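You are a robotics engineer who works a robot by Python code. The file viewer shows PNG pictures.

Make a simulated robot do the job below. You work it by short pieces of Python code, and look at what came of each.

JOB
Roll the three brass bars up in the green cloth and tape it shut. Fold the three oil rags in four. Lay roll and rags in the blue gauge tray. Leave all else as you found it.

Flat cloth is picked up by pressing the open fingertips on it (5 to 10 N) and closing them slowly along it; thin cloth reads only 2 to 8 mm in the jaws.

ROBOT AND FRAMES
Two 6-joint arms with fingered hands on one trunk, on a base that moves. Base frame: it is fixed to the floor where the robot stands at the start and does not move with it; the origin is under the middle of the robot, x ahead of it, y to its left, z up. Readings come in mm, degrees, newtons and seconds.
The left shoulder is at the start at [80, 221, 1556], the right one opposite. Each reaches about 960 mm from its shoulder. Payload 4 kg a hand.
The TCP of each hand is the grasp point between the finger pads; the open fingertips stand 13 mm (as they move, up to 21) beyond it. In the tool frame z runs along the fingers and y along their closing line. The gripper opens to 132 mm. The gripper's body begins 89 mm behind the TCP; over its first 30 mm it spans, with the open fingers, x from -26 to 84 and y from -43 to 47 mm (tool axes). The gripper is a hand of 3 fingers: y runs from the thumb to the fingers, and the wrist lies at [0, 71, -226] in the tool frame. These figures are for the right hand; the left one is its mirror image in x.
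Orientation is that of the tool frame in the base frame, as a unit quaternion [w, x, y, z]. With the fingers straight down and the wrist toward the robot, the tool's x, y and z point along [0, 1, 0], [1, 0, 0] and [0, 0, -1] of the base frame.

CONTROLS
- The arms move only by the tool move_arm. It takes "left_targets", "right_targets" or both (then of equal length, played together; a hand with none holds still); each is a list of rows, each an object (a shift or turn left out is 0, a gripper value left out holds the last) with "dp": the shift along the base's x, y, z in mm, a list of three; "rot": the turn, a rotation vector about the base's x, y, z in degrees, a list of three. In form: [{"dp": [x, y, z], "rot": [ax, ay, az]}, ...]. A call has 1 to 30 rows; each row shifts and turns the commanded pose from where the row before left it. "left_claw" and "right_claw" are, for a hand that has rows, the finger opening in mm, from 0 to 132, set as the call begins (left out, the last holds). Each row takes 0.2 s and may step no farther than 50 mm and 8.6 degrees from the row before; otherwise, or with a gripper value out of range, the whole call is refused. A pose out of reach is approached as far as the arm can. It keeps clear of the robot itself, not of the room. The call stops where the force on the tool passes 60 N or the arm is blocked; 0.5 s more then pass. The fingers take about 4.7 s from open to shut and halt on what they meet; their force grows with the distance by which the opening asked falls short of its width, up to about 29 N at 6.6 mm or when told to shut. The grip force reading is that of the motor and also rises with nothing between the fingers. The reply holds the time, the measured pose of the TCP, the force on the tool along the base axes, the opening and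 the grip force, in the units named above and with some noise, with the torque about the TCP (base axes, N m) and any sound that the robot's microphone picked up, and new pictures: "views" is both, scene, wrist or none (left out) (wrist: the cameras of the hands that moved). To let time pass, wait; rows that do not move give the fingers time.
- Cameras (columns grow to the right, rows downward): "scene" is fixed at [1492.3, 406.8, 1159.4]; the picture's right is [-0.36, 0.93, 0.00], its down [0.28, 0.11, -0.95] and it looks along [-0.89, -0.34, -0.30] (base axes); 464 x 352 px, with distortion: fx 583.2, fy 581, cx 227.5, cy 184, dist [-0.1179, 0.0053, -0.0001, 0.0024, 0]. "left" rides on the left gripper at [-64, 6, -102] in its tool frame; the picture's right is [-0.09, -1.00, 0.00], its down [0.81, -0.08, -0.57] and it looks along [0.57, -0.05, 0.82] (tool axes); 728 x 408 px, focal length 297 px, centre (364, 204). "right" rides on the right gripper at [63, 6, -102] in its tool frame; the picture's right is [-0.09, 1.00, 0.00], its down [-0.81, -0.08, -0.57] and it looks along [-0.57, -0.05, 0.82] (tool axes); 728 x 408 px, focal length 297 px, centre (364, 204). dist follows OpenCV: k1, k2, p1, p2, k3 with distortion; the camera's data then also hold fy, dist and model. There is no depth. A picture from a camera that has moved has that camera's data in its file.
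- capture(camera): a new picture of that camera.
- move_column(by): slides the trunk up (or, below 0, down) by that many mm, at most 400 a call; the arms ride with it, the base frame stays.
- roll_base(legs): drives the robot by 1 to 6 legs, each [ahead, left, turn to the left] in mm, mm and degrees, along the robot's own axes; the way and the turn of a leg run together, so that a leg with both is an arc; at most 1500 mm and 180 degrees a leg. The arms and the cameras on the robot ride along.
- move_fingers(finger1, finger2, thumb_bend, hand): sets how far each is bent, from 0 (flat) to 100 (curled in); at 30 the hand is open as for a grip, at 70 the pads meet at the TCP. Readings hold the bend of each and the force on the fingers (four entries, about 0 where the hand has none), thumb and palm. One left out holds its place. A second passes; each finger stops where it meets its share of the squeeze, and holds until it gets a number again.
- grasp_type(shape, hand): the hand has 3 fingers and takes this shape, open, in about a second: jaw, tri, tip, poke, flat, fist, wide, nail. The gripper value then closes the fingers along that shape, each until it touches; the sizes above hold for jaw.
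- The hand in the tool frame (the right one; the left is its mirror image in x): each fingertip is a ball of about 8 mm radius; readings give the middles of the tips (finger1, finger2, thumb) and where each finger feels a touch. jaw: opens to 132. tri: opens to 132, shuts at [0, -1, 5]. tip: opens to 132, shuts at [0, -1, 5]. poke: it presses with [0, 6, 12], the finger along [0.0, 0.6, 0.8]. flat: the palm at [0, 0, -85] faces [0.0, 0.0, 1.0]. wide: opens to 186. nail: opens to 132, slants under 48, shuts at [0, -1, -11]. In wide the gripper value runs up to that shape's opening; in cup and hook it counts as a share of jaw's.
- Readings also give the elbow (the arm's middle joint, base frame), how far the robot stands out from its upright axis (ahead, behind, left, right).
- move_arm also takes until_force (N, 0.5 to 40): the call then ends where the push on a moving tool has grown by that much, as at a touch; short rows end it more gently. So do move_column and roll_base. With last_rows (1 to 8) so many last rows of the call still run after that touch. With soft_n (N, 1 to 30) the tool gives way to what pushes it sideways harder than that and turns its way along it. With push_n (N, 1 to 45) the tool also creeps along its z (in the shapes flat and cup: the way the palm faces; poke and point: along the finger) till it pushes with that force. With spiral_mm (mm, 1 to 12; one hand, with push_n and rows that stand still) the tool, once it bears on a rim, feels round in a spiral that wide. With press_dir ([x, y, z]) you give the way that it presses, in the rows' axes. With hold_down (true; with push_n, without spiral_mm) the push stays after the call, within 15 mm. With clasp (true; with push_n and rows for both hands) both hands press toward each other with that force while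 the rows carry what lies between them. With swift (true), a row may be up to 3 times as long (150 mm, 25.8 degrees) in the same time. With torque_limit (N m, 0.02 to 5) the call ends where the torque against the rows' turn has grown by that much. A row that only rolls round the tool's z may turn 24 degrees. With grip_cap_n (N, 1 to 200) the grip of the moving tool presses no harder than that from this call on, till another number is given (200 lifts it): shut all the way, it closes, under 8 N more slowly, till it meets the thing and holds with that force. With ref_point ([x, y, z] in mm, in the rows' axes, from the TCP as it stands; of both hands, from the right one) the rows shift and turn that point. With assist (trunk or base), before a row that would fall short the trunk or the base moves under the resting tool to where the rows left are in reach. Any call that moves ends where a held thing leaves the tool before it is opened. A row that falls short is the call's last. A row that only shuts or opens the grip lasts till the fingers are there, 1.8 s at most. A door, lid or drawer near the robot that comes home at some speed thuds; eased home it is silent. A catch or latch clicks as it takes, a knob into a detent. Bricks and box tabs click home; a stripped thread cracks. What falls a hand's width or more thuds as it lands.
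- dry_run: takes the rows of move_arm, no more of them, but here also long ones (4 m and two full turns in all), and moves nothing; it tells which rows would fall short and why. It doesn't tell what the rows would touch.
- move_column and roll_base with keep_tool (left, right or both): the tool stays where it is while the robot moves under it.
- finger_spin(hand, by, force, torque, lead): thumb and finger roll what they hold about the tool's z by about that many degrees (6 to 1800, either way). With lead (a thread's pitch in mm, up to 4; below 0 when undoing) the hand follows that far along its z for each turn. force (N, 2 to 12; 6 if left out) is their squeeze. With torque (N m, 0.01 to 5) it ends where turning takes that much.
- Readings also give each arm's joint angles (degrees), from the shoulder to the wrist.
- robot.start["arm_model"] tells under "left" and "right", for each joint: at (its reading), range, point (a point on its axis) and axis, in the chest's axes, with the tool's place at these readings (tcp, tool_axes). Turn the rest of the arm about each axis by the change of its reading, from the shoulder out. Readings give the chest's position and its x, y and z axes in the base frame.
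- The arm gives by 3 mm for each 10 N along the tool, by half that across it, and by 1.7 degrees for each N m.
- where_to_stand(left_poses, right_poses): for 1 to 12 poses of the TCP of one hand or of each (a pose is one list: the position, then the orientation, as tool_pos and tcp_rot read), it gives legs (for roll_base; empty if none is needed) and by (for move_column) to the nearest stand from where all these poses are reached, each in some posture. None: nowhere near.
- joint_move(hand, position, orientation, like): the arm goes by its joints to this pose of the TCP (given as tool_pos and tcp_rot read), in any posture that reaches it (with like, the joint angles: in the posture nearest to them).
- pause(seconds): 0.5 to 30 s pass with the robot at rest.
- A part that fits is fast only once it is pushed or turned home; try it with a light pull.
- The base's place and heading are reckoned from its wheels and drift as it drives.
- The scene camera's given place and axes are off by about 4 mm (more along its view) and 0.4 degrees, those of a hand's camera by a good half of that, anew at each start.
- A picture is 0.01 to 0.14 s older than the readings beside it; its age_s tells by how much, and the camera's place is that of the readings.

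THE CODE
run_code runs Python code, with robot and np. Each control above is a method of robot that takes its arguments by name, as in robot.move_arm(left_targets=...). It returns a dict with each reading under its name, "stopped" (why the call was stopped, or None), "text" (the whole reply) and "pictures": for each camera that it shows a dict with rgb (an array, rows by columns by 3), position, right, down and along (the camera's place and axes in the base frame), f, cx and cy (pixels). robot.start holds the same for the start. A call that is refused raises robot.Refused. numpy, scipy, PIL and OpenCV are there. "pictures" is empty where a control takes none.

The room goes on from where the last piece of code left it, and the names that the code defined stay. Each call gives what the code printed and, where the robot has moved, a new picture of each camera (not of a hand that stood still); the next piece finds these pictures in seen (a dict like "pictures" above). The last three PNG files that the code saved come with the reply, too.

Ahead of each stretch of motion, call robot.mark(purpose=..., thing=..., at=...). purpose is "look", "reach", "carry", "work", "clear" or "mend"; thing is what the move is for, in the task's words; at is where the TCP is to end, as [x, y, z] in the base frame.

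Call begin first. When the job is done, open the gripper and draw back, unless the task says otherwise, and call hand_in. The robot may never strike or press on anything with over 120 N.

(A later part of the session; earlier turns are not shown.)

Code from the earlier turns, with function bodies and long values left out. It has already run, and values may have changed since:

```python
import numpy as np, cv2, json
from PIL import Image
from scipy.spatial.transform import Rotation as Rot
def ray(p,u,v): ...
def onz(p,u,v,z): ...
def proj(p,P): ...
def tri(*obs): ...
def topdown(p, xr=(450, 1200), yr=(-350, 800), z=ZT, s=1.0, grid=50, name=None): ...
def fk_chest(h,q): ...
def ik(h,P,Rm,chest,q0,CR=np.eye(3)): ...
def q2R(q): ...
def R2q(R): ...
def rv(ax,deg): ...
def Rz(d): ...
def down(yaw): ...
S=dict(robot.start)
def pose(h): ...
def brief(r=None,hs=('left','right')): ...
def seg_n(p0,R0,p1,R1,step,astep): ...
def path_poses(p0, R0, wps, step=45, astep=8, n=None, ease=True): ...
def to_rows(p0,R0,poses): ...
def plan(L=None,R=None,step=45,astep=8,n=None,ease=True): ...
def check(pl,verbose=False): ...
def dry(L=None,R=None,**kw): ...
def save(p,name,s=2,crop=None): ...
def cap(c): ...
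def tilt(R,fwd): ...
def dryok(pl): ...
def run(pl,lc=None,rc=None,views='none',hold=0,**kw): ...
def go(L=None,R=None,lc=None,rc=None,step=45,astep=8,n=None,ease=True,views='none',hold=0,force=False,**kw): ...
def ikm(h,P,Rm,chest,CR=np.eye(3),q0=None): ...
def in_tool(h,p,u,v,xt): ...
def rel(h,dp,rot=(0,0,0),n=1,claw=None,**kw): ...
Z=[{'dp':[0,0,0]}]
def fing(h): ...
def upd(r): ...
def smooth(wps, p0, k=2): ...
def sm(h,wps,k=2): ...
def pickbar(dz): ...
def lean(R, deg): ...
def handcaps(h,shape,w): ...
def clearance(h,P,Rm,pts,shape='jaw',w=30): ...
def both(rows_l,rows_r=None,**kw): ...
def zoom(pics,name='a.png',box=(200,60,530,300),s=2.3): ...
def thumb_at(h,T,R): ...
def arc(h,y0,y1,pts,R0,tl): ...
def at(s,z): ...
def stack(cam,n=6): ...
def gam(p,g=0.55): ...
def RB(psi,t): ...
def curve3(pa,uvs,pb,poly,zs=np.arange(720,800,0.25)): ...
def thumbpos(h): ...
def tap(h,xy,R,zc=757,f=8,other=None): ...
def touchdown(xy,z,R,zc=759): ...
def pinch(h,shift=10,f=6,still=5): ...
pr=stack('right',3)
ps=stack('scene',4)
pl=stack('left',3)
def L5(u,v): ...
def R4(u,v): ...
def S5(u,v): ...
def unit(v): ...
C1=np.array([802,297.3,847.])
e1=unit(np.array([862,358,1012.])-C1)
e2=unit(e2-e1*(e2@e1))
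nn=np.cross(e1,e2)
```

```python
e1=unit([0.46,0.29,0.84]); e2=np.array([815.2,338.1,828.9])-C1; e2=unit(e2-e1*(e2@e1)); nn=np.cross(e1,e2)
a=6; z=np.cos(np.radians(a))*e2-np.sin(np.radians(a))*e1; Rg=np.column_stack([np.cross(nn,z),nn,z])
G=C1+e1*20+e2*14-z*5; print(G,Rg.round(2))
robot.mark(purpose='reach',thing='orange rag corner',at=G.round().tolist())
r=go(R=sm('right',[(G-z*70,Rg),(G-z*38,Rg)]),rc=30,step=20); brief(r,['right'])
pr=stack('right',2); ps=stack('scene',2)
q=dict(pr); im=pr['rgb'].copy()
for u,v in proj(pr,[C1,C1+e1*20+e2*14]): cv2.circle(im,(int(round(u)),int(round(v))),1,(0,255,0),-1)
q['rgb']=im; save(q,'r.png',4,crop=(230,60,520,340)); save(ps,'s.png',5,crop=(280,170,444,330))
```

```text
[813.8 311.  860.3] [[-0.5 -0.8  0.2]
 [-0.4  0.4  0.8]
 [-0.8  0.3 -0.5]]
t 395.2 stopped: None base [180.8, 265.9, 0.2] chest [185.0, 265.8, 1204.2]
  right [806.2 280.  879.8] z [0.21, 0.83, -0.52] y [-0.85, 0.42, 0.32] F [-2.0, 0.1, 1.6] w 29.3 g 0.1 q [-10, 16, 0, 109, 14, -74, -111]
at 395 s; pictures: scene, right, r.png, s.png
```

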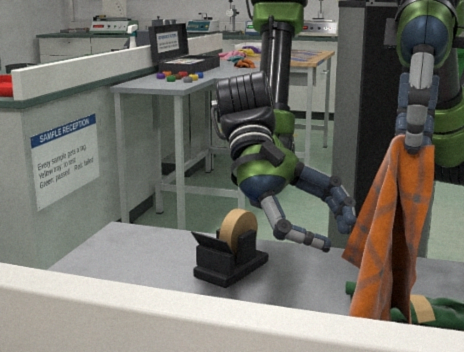

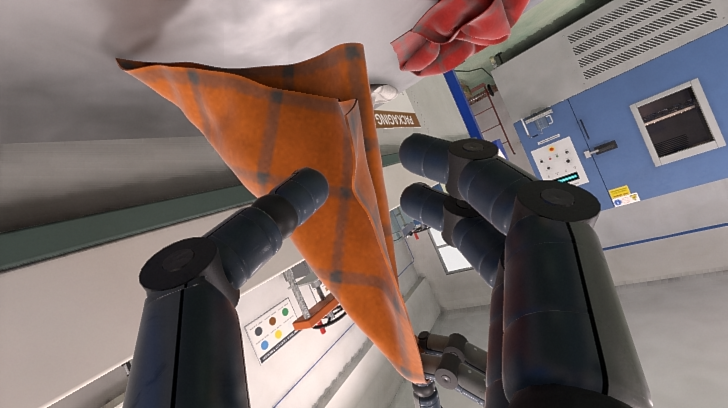

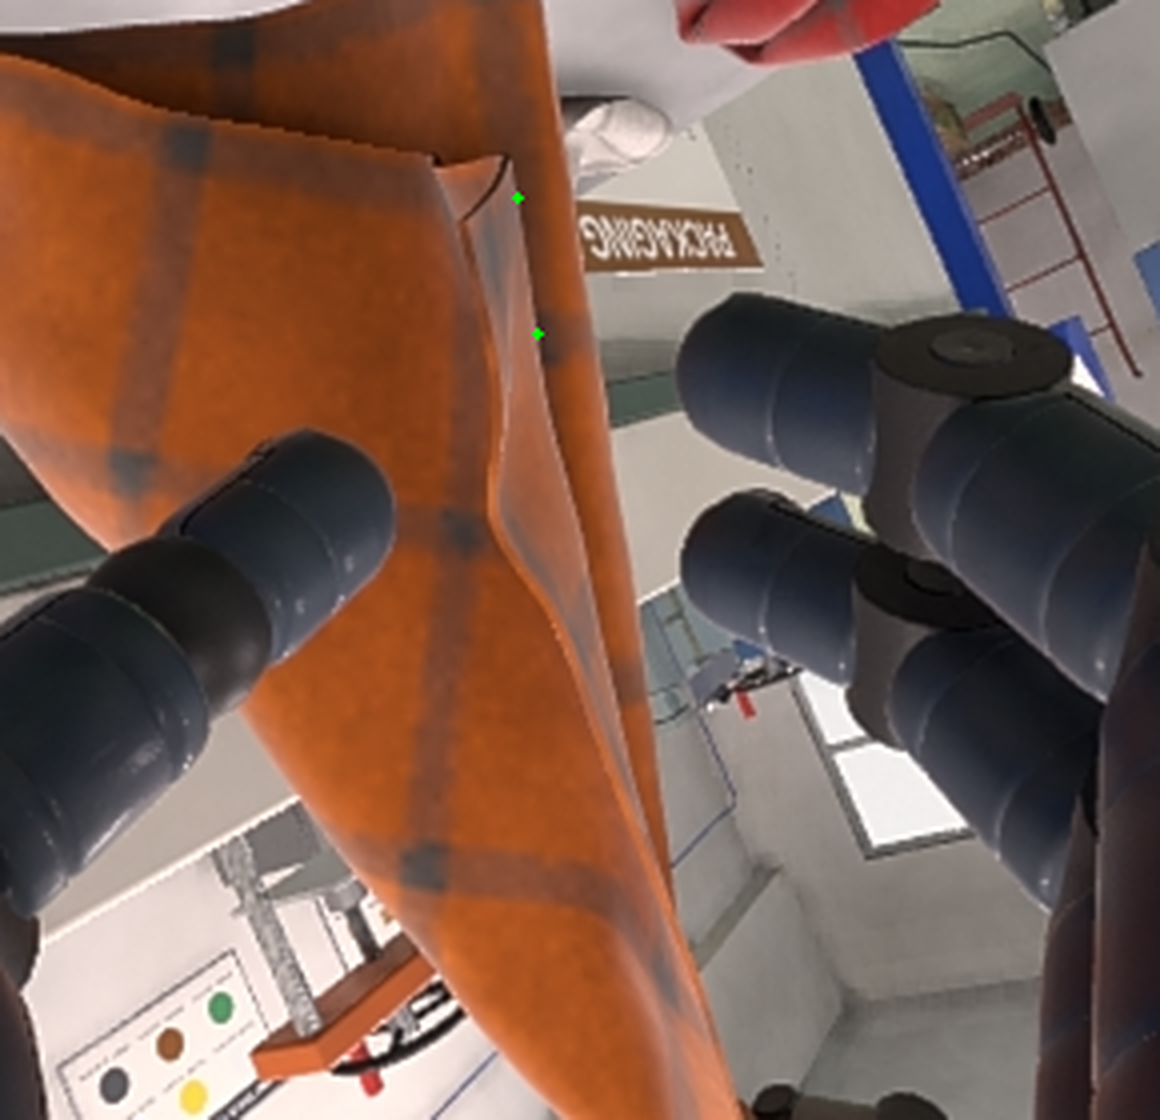

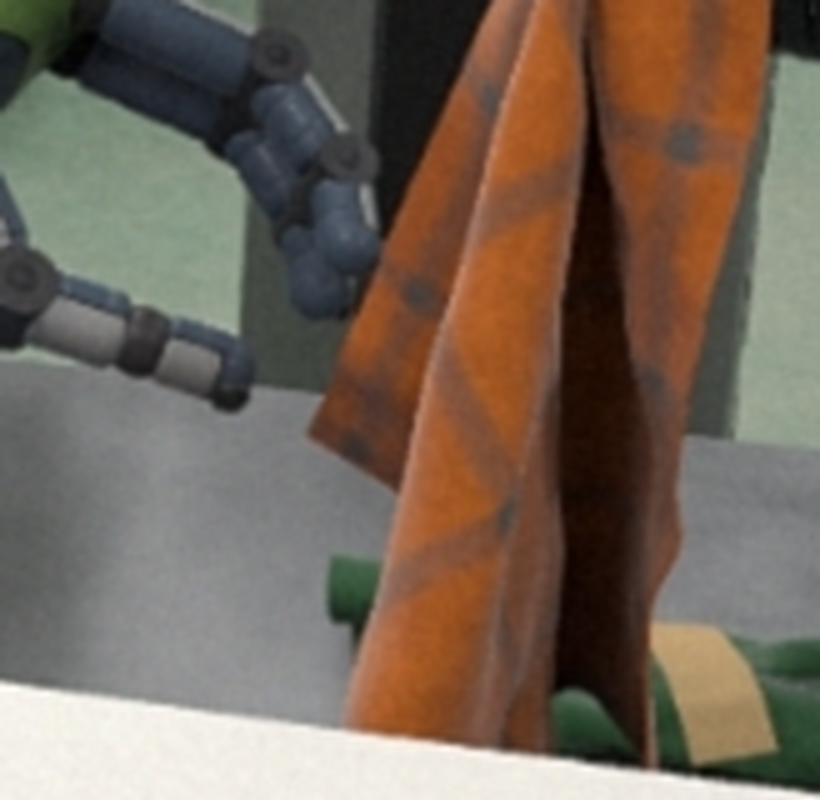

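```python
G2=G-nn*4+z*2
r=go(R=[(G2,Rg)],step=12); pr0=cap('right')
robot.mark(purpose='work',thing='orange rag corner',at=G2.round().tolist())
r=rel('right',[0,0,0],n=1,claw=0); r=upd(robot.move_arm(right_targets=Z*2)); brief(r); fing('right')
pr=cap('right'); ps=cap('scene'); zoom([pr0,pr],'a.png',box=(270,60,470,300),s=3.5); save(ps,'s.png',5,crop=(280,170,444,330))
```

```text
>> ['left_mean force: [0.17, 1.35, -0.89]', 'right_mean force: [-2.4, -0.33, 1.71]']
t 399.1 stopped: None base [180.8, 265.9, 0.2] chest [185.0, 265.9, 1204.2]
  left [ 864.9  370.5 1014.6] z [0.4, 0.0, -0.91] y [-0.91, -0.07, -0.4] F [0.1, 1.1, -1.6] w 0.0 g 29.2 q [-15, 36, 0, 113, -16, -86, -169]
  right [816.7 311.1 858. ] z [0.21, 0.83, -0.52] y [-0.85, 0.42, 0.32] F [-2.1, -0.3, 2.3] w 0.0 g 29.0 q [-14, 17, 0, 104, 12, -70, -109]
   tips [[11.9, 4.3, 4.1], [-11.9, 3.1, 6.4], [-0.3, -5.4, 3.8]] ff [0.0, 0.0, 0.0, 0.0, 0.1, 0.1] touch None T [-0.15, -0.26, -0.42]
at 399 s; pictures: scene, right, a.png, s.png
```

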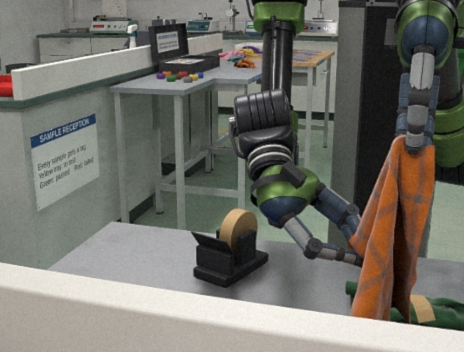

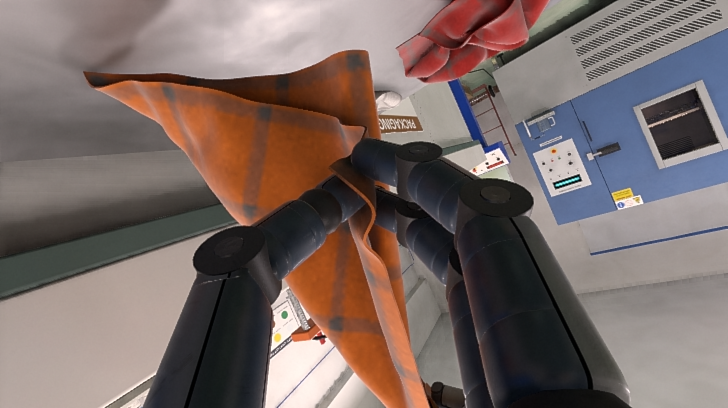

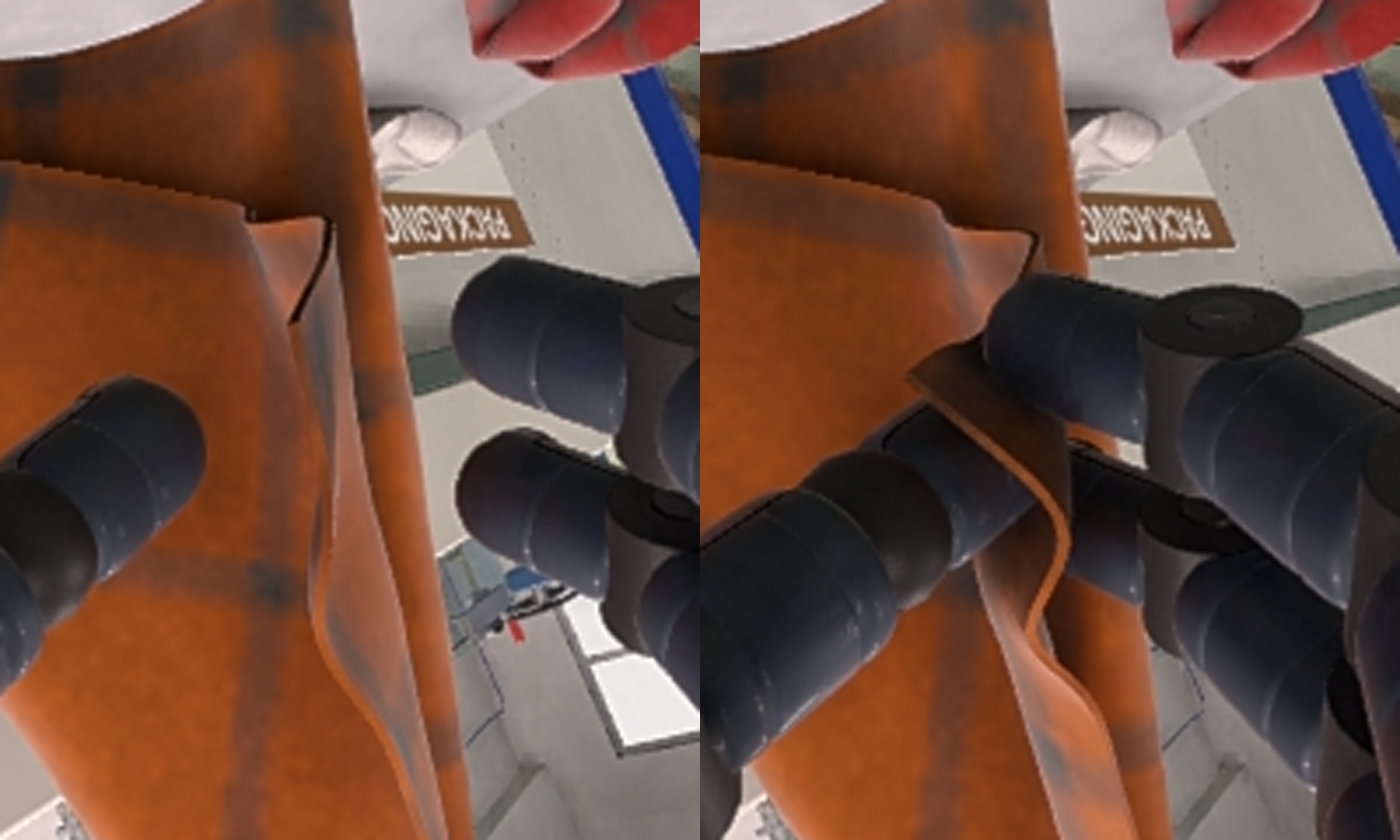

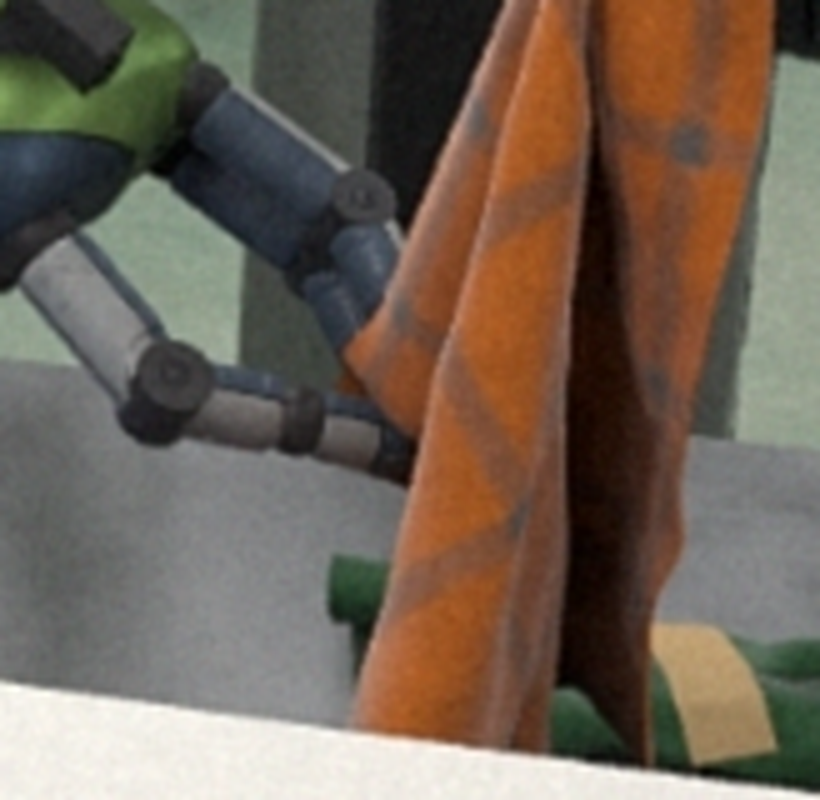

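```python
def slerp(Ra,Rb,f): return Rot.from_rotvec(Rot.from_matrix(Rb@Ra.T).as_rotvec()*f).as_matrix()@Ra
def tipc(h):
    p,R=pose(h); return p+R@[0,0,4.5]
def swing(hA,PA,RA,hB,PB,RB_,n=12):
    # A and B end with tip centres at PA, PB; the line between them turns evenly
    a0,b0=tipc(hA),tipc(hB); Ra0=pose(hA)[1]; Rb0=pose(hB)[1]
    d0=b0-a0; d1=PB-PA; ax=np.cross(d0,d1); ang=np.arctan2(np.linalg.norm(ax),d0@d1); ax=unit(ax)
    WA=[];WB=[]
    for i in range(1,n+1):
        f=i/n; a=a0+(PA-a0)*f; d=Rot.from_rotvec(ax*ang*f).apply(unit(d0))*(np.linalg.norm(d0)*(1-f)+np.linalg.norm(d1)*f)
        Ra=slerp(Ra0,RA,f); Rb=slerp(Rb0,RB_,f)
        WA.append((a-Ra@[0,0,4.5],Ra)); WB.append((a+d-Rb@[0,0,4.5],Rb))
    return WA,WB
print(np.linalg.norm(tipc('left')-tipc('right')))
RLh=tilt(down(-173),8); RRh=tilt(down(184),8)
WL,WR=swing('left',np.array([895,398,965.]),RLh,'right',np.array([910,228,965.]),RRh)
robot.mark(purpose='work',thing='orange rag',at=[910,228,969])
r=go(L=WL,R=WR,n=14); r=upd(robot.pause(seconds=0.8)); brief(r); fing('left'); fing('right')
ps=stack('scene',2); pl=cap('left'); pr=cap('right')
save(ps,'s.png',4,crop=(220,100,464,330)); save(pl,'l.png',1.5); save(pr,'r.png',1.5)
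```

```text
171.71980446680783
t 403.8 stopped: None base [180.8, 265.9, 0.2] chest [185.9, 266.3, 1204.2]
  left [895.  397.6 969.3] z [0.14, -0.0, -0.99] y [-0.98, -0.12, -0.14] F [0.0, 0.7, -0.1] w 0.0 g 28.6 q [-10, 42, 0, 96, -12, -91, -168]
  right [909.9 228.2 968.9] z [0.14, 0.0, -0.99] y [-0.99, -0.07, -0.14] F [0.1, -0.4, 0.0] w 0.0 g 29.9 q [-18, 47, 0, 87, -11, -87, -170]
   tips [[-12.0, 4.4, 5.2], [11.9, 3.2, 4.9], [0.4, -5.1, 2.2]] ff [0.1, 0.0, 0.1, 0.0, 0.0, 0.0] touch None T [-0.08, -0.03, -0.03]
   tips [[11.7, 3.3, 5.5], [-11.9, 3.1, 6.4], [0.2, -4.4, 2.8]] ff [0.0, 0.1, 0.0, 0.0, 0.0, 0.1] touch None T [0.07, -0.01, -0.04]
at 405 s; pictures: scene, right, left, s.png, l.png, r.png
```

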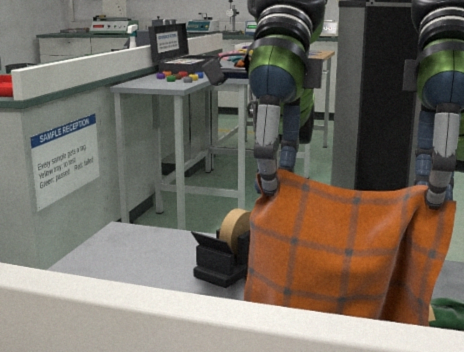

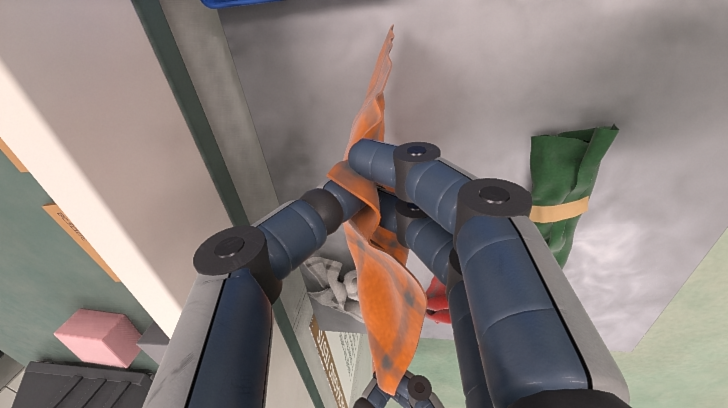

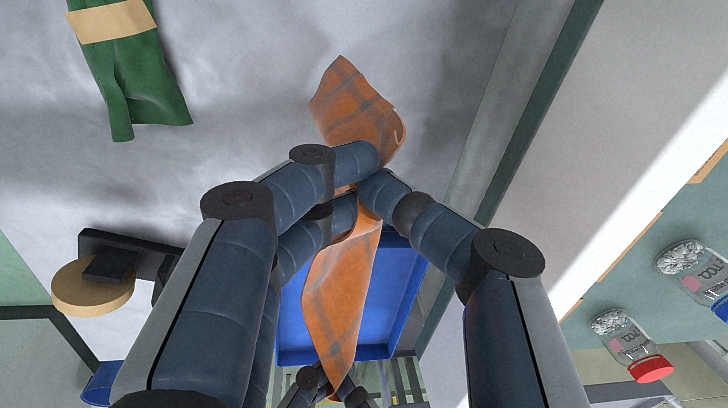

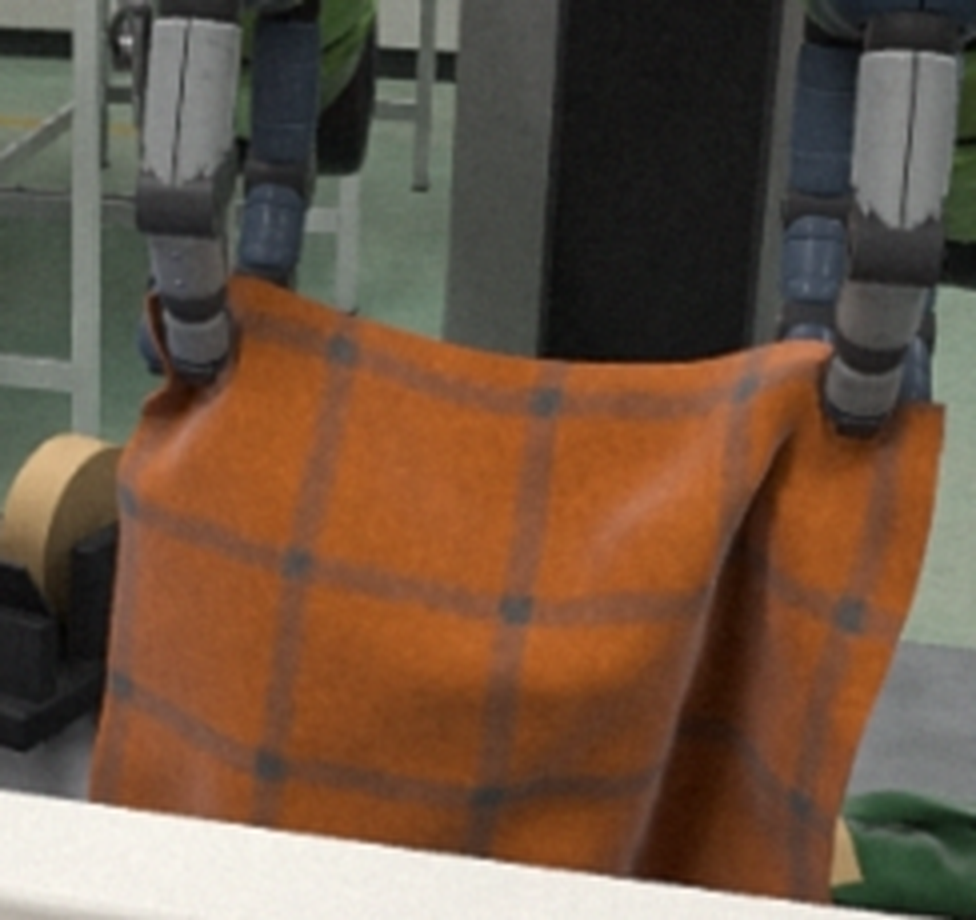

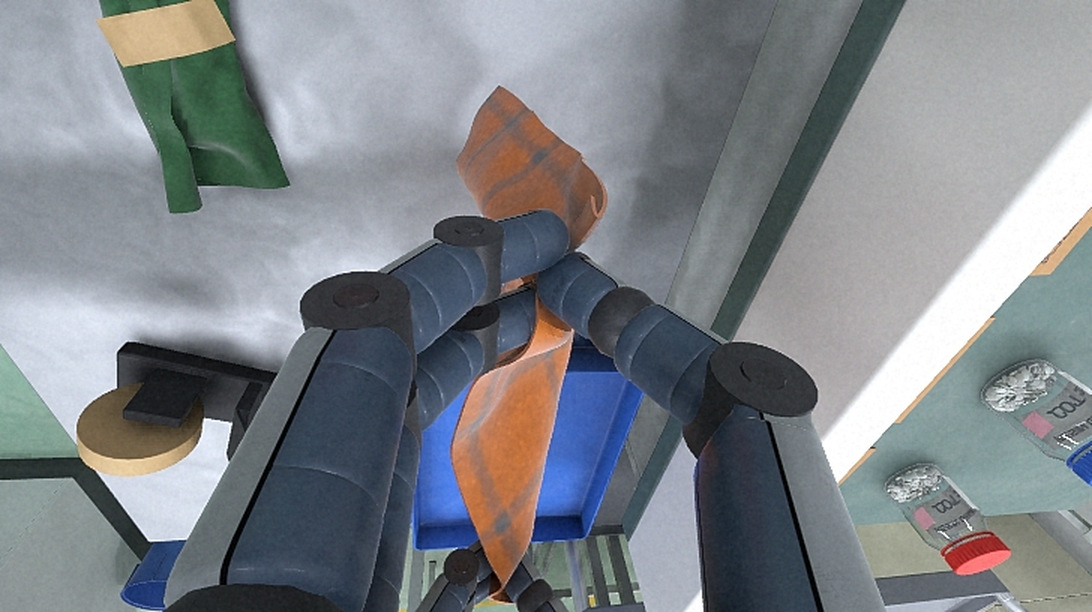

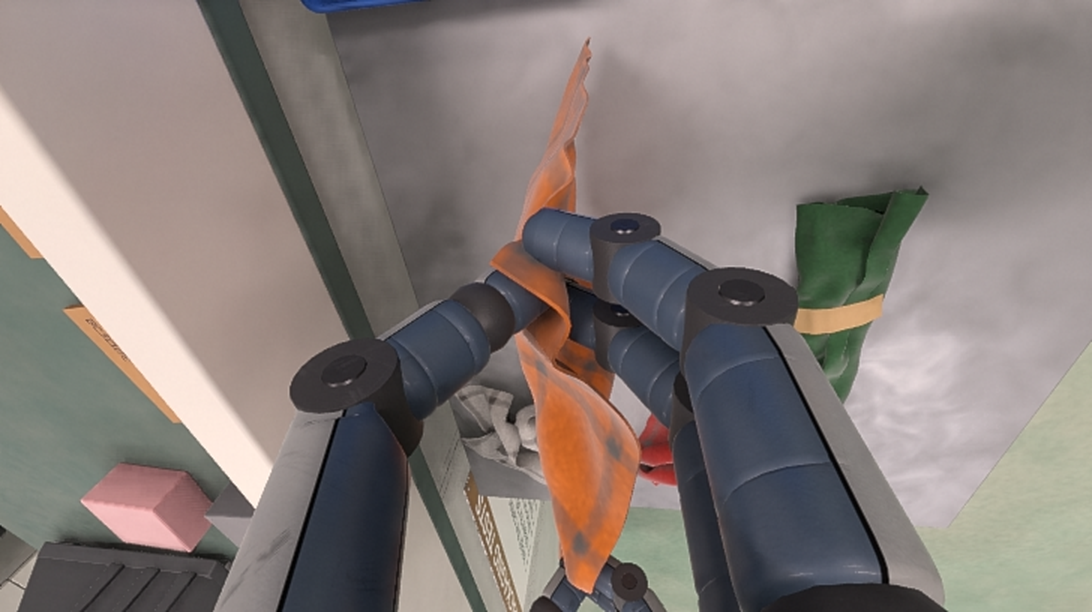

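```python
robot.mark(purpose='work',thing='orange rag',at=[935,222,955])
RLh=rv([1,0,0],5)@tilt(down(-172),8); RRh=tilt(down(184),8)
r=go(L=[(np.array([920,411,957.]),RLh)],R=[(np.array([936,224,957.]),RRh)],step=8); r=upd(robot.pause(seconds=0.6)); brief(r); print(np.linalg.norm(tipc('left')-tipc('right')))
ps=stack('scene',2); pl=cap('left'); pr=cap('right')
save(ps,'s.png',4,crop=(220,100,464,330)); zoom([pl,pr],'a.png',box=(260,0,480,408),s=3)
```

```text
t 407.2 stopped: None base [180.8, 265.9, 0.2] chest [186.0, 266.2, 1204.2]
  left [919.6 410.9 957.5] z [0.14, 0.08, -0.99] y [-0.98, -0.12, -0.15] F [-0.2, 0.7, -0.4] w 0.0 g 28.6 q [-10, 44, 0, 90, -16, -87, -169]
  right [935.9 223.7 956.8] z [0.14, 0.0, -0.99] y [-0.99, -0.07, -0.14] F [0.1, -0.4, 0.3] w 0.0 g 29.1 q [-17, 49, 0, 81, -10, -82, -170]
188.25822629109274
at 407 s; pictures: scene, right, left, s.png, a.png
```

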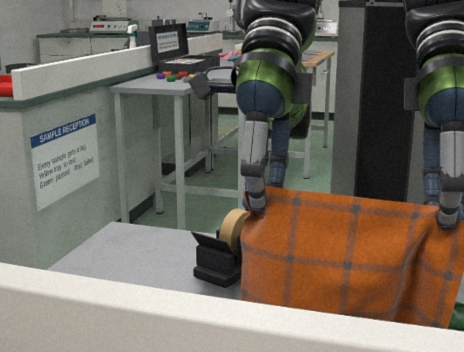

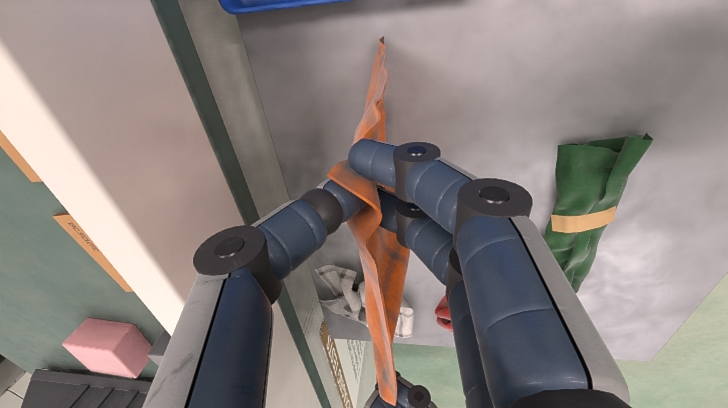

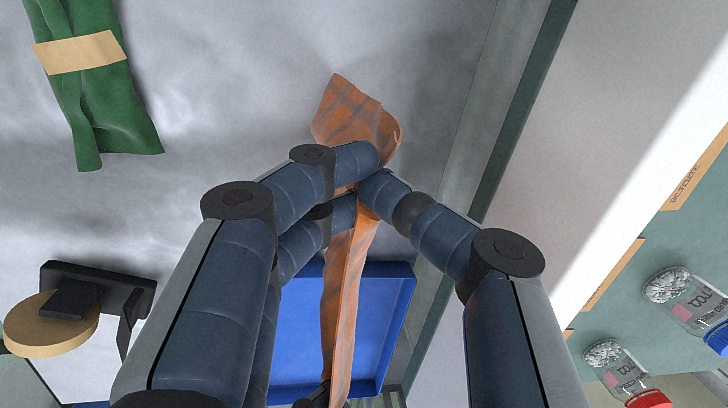

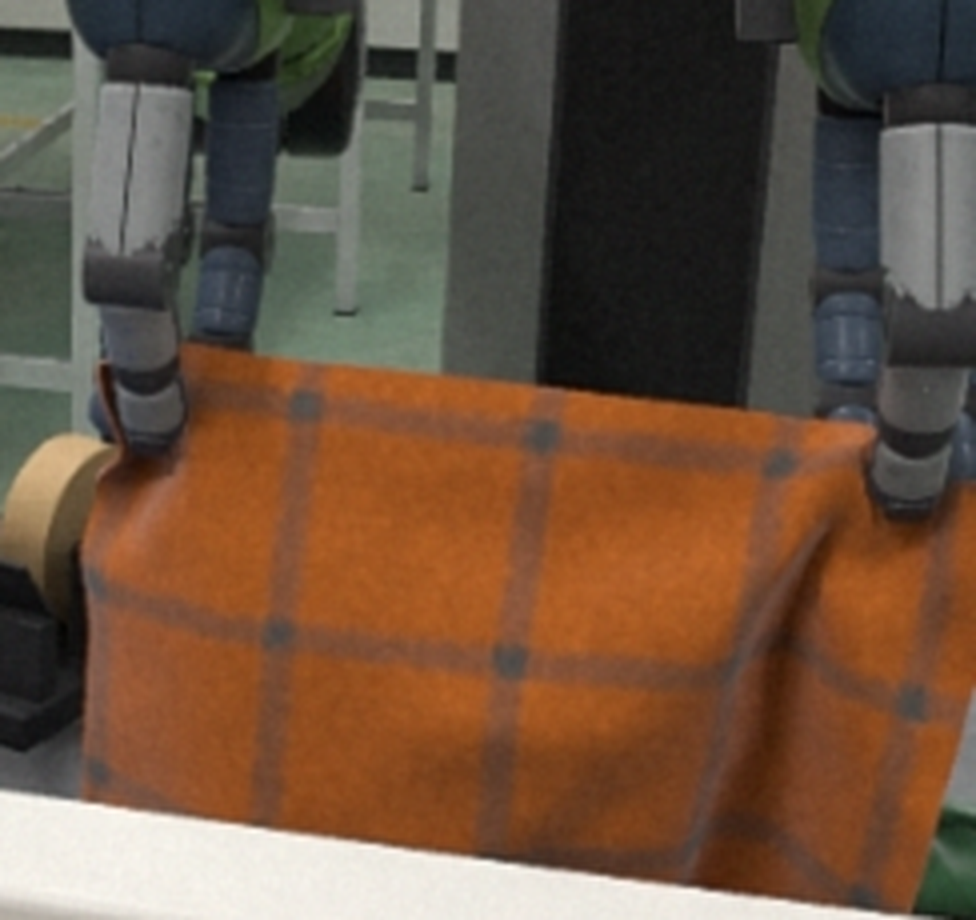

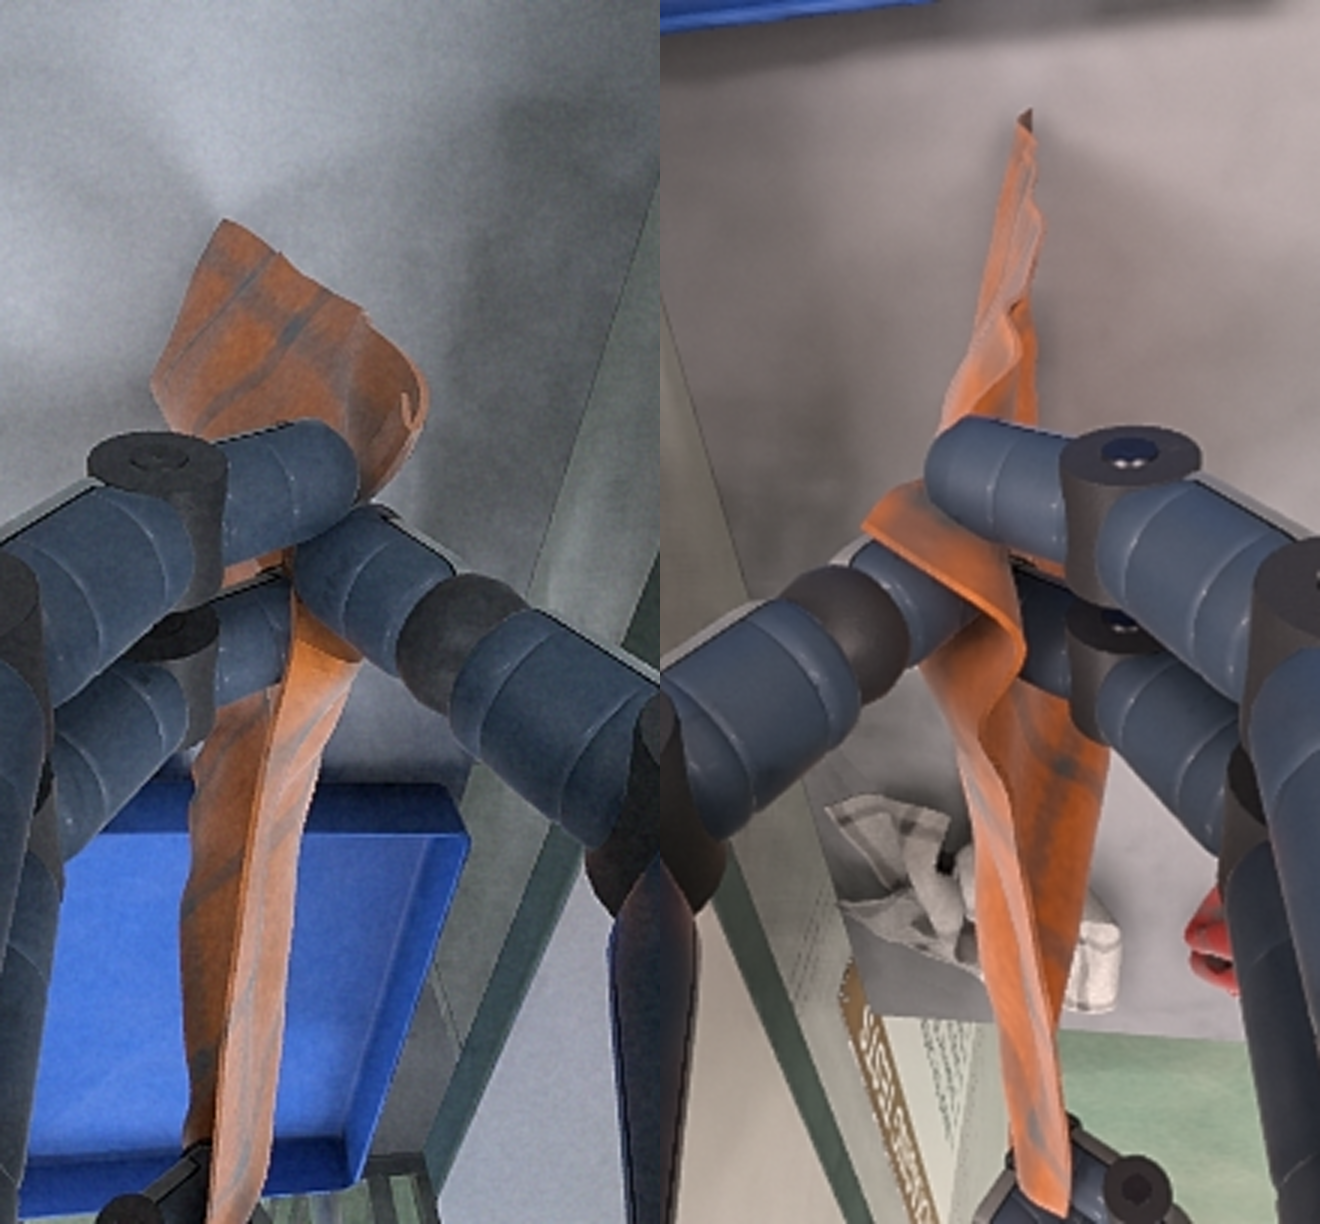

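```python
u=np.array([-0.996,-0.086,0]); UZ=np.array([0,0,1.])
pL,RL=pose('left'); pR,RR=pose('right')
prof=[(20,-7),(50,-28),(90,-64),(128,-100),(158,-126)]
RL2=rv([1,0,0],5)@tilt(down(-172),4); RR2=tilt(down(184),4)
WL=[(pL+u*a+UZ*b,slerp(RL,RL2,(i+1)/5)) for i,(a,b) in enumerate(prof)]; WR=[(pR+u*a+UZ*b,slerp(RR,RR2,(i+1)/5)) for i,(a,b) in enumerate(prof)]
robot.mark(purpose='work',thing='orange rag',at=WR[-1][0].round().tolist())
r=go(L=WL,R=WR,step=18); brief(r)
pl=stack('left',2); pr=stack('right',2)
zoom([pl,pr],'b.png',box=(180,20,560,408),s=2)
a=topdown(pl,xr=(720,980),yr=(160,470),z=723,s=2.4,grid=20); b=topdown(pr,xr=(720,980),yr=(160,470),z=723,s=2.4,grid=20)
Image.fromarray(np.hstack([a,b])).save('a.png')
```

```text
t 410.6 stopped: None base [180.8, 265.9, 0.2] chest [184.7, 266.2, 1204.2]
  left [762.1 397.5 831.2] z [0.07, 0.09, -0.99] y [-0.99, -0.13, -0.08] F [0.3, 0.8, 0.0] w 0.0 g 28.8 q [-16, 17, 0, 114, -20, -90, -165]
  right [778.3 209.7 830.5] z [0.07, -0.0, -1.0] y [-1.0, -0.07, -0.07] F [0.3, -0.1, 0.1] w 0.0 g 29.0 q [-21, 20, 0, 108, -12, -86, -167]
at 411 s; pictures: scene, right, left, b.png, a.png
```

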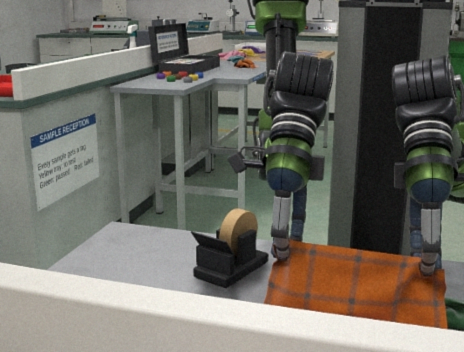

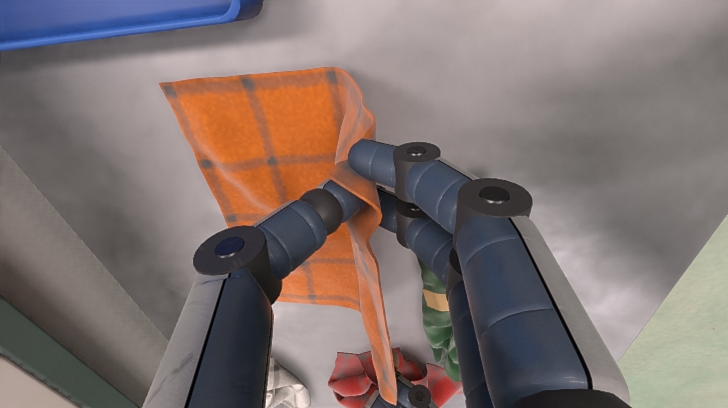

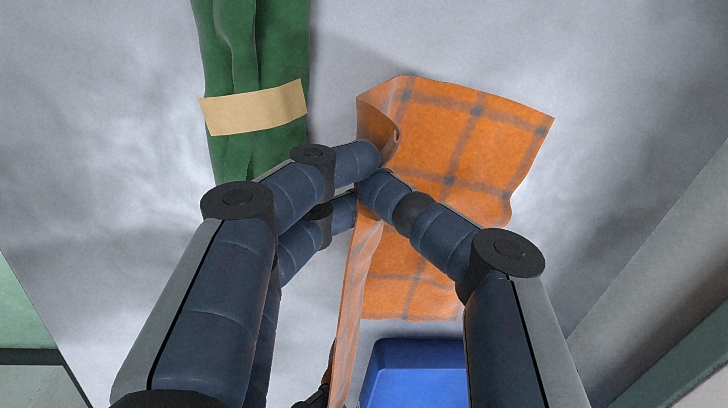

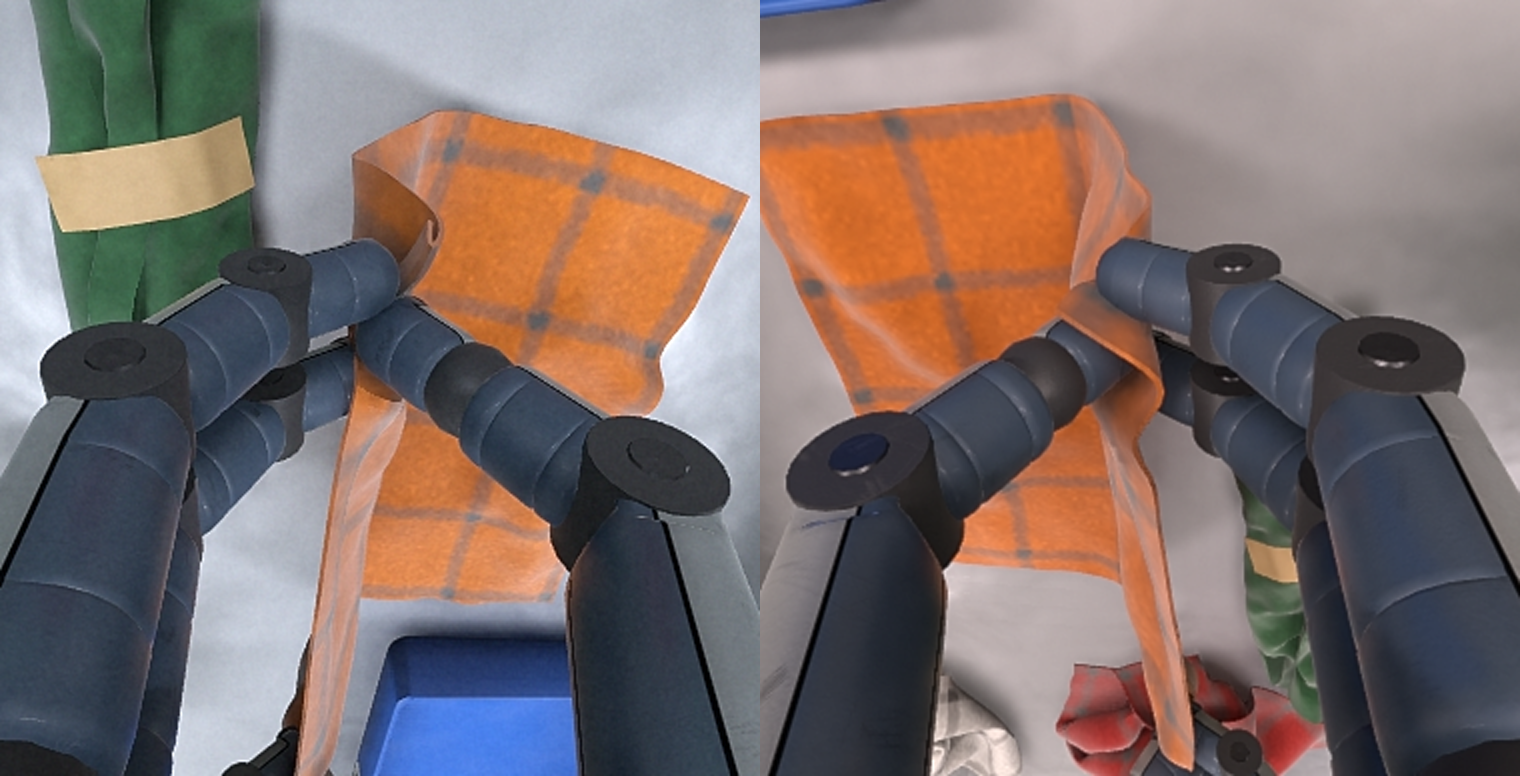

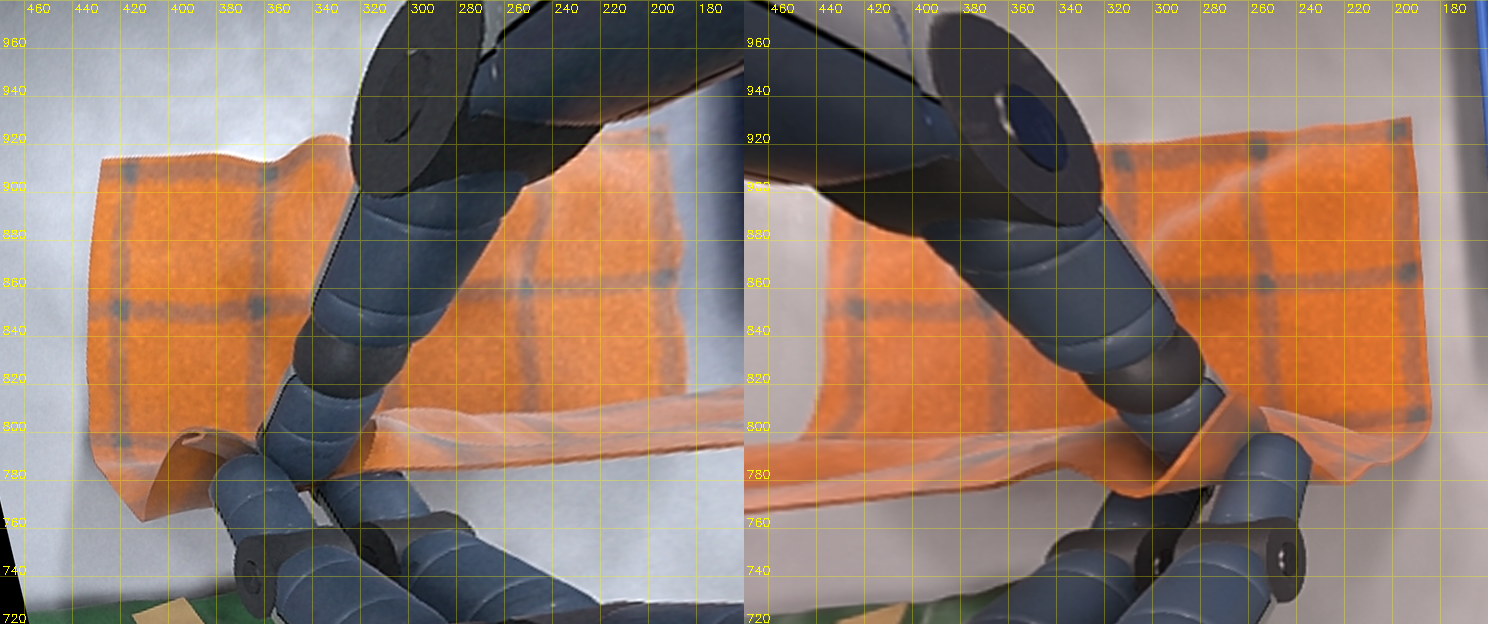

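```python
pL,RL=pose('left'); pR,RR=pose('right')
RL3=rv([1,0,0],2)@tilt(down(-173),0); RR3=tilt(down(184),0)
EL=np.array([897,402.5,0]); ER=np.array([911,213.5,0])
prof=[(0.28,833),(0.58,817),(0.82,788),(0.95,763),(1.0,747)]
def arcw(p0,R0,E,R1,prof): 
    return [(np.array([p0[0]+(E[0]-p0[0])*f,p0[1]+(E[1]-p0[1])*f,z]),slerp(R0,R1,f)) for f,z in prof]
robot.mark(purpose='work',thing='orange rag',at=[911,213,745])
r=go(L=arcw(pL,RL,EL,RL3,prof),R=arcw(pR,RR,ER,RR3,prof),step=18); brief(r)
pl=stack('left',2); pr=stack('right',2)
zoom([pl,pr],'b.png',box=(180,20,560,408),s=2)
a=topdown(pl,xr=(760,980),yr=(160,470),z=723,s=2.4,grid=20); b=topdown(pr,xr=(760,980),yr=(160,470),z=723,s=2.4,grid=20)
Image.fromarray(np.hstack([a,b])).save('a.png')
```

```text
t 413.4 stopped: None base [180.8, 265.9, 0.2] chest [185.9, 266.2, 1204.2]
  left [897.5 402.8 747.5] z [0.0, 0.04, -1.0] y [-0.99, -0.13, -0.01] F [0.1, 0.2, 0.4] w 0.0 g 29.2 q [-10, 32, 0, 75, -14, -69, -163]
  right [911.  213.5 746.7] z [0.0, -0.01, -1.0] y [-1.0, -0.07, -0.0] F [0.1, -0.4, 1.2] w 0.0 g 28.8 q [-16, 37, 0, 67, -9, -65, -167]
at 413 s; pictures: scene, right, left, b.png, a.png
```

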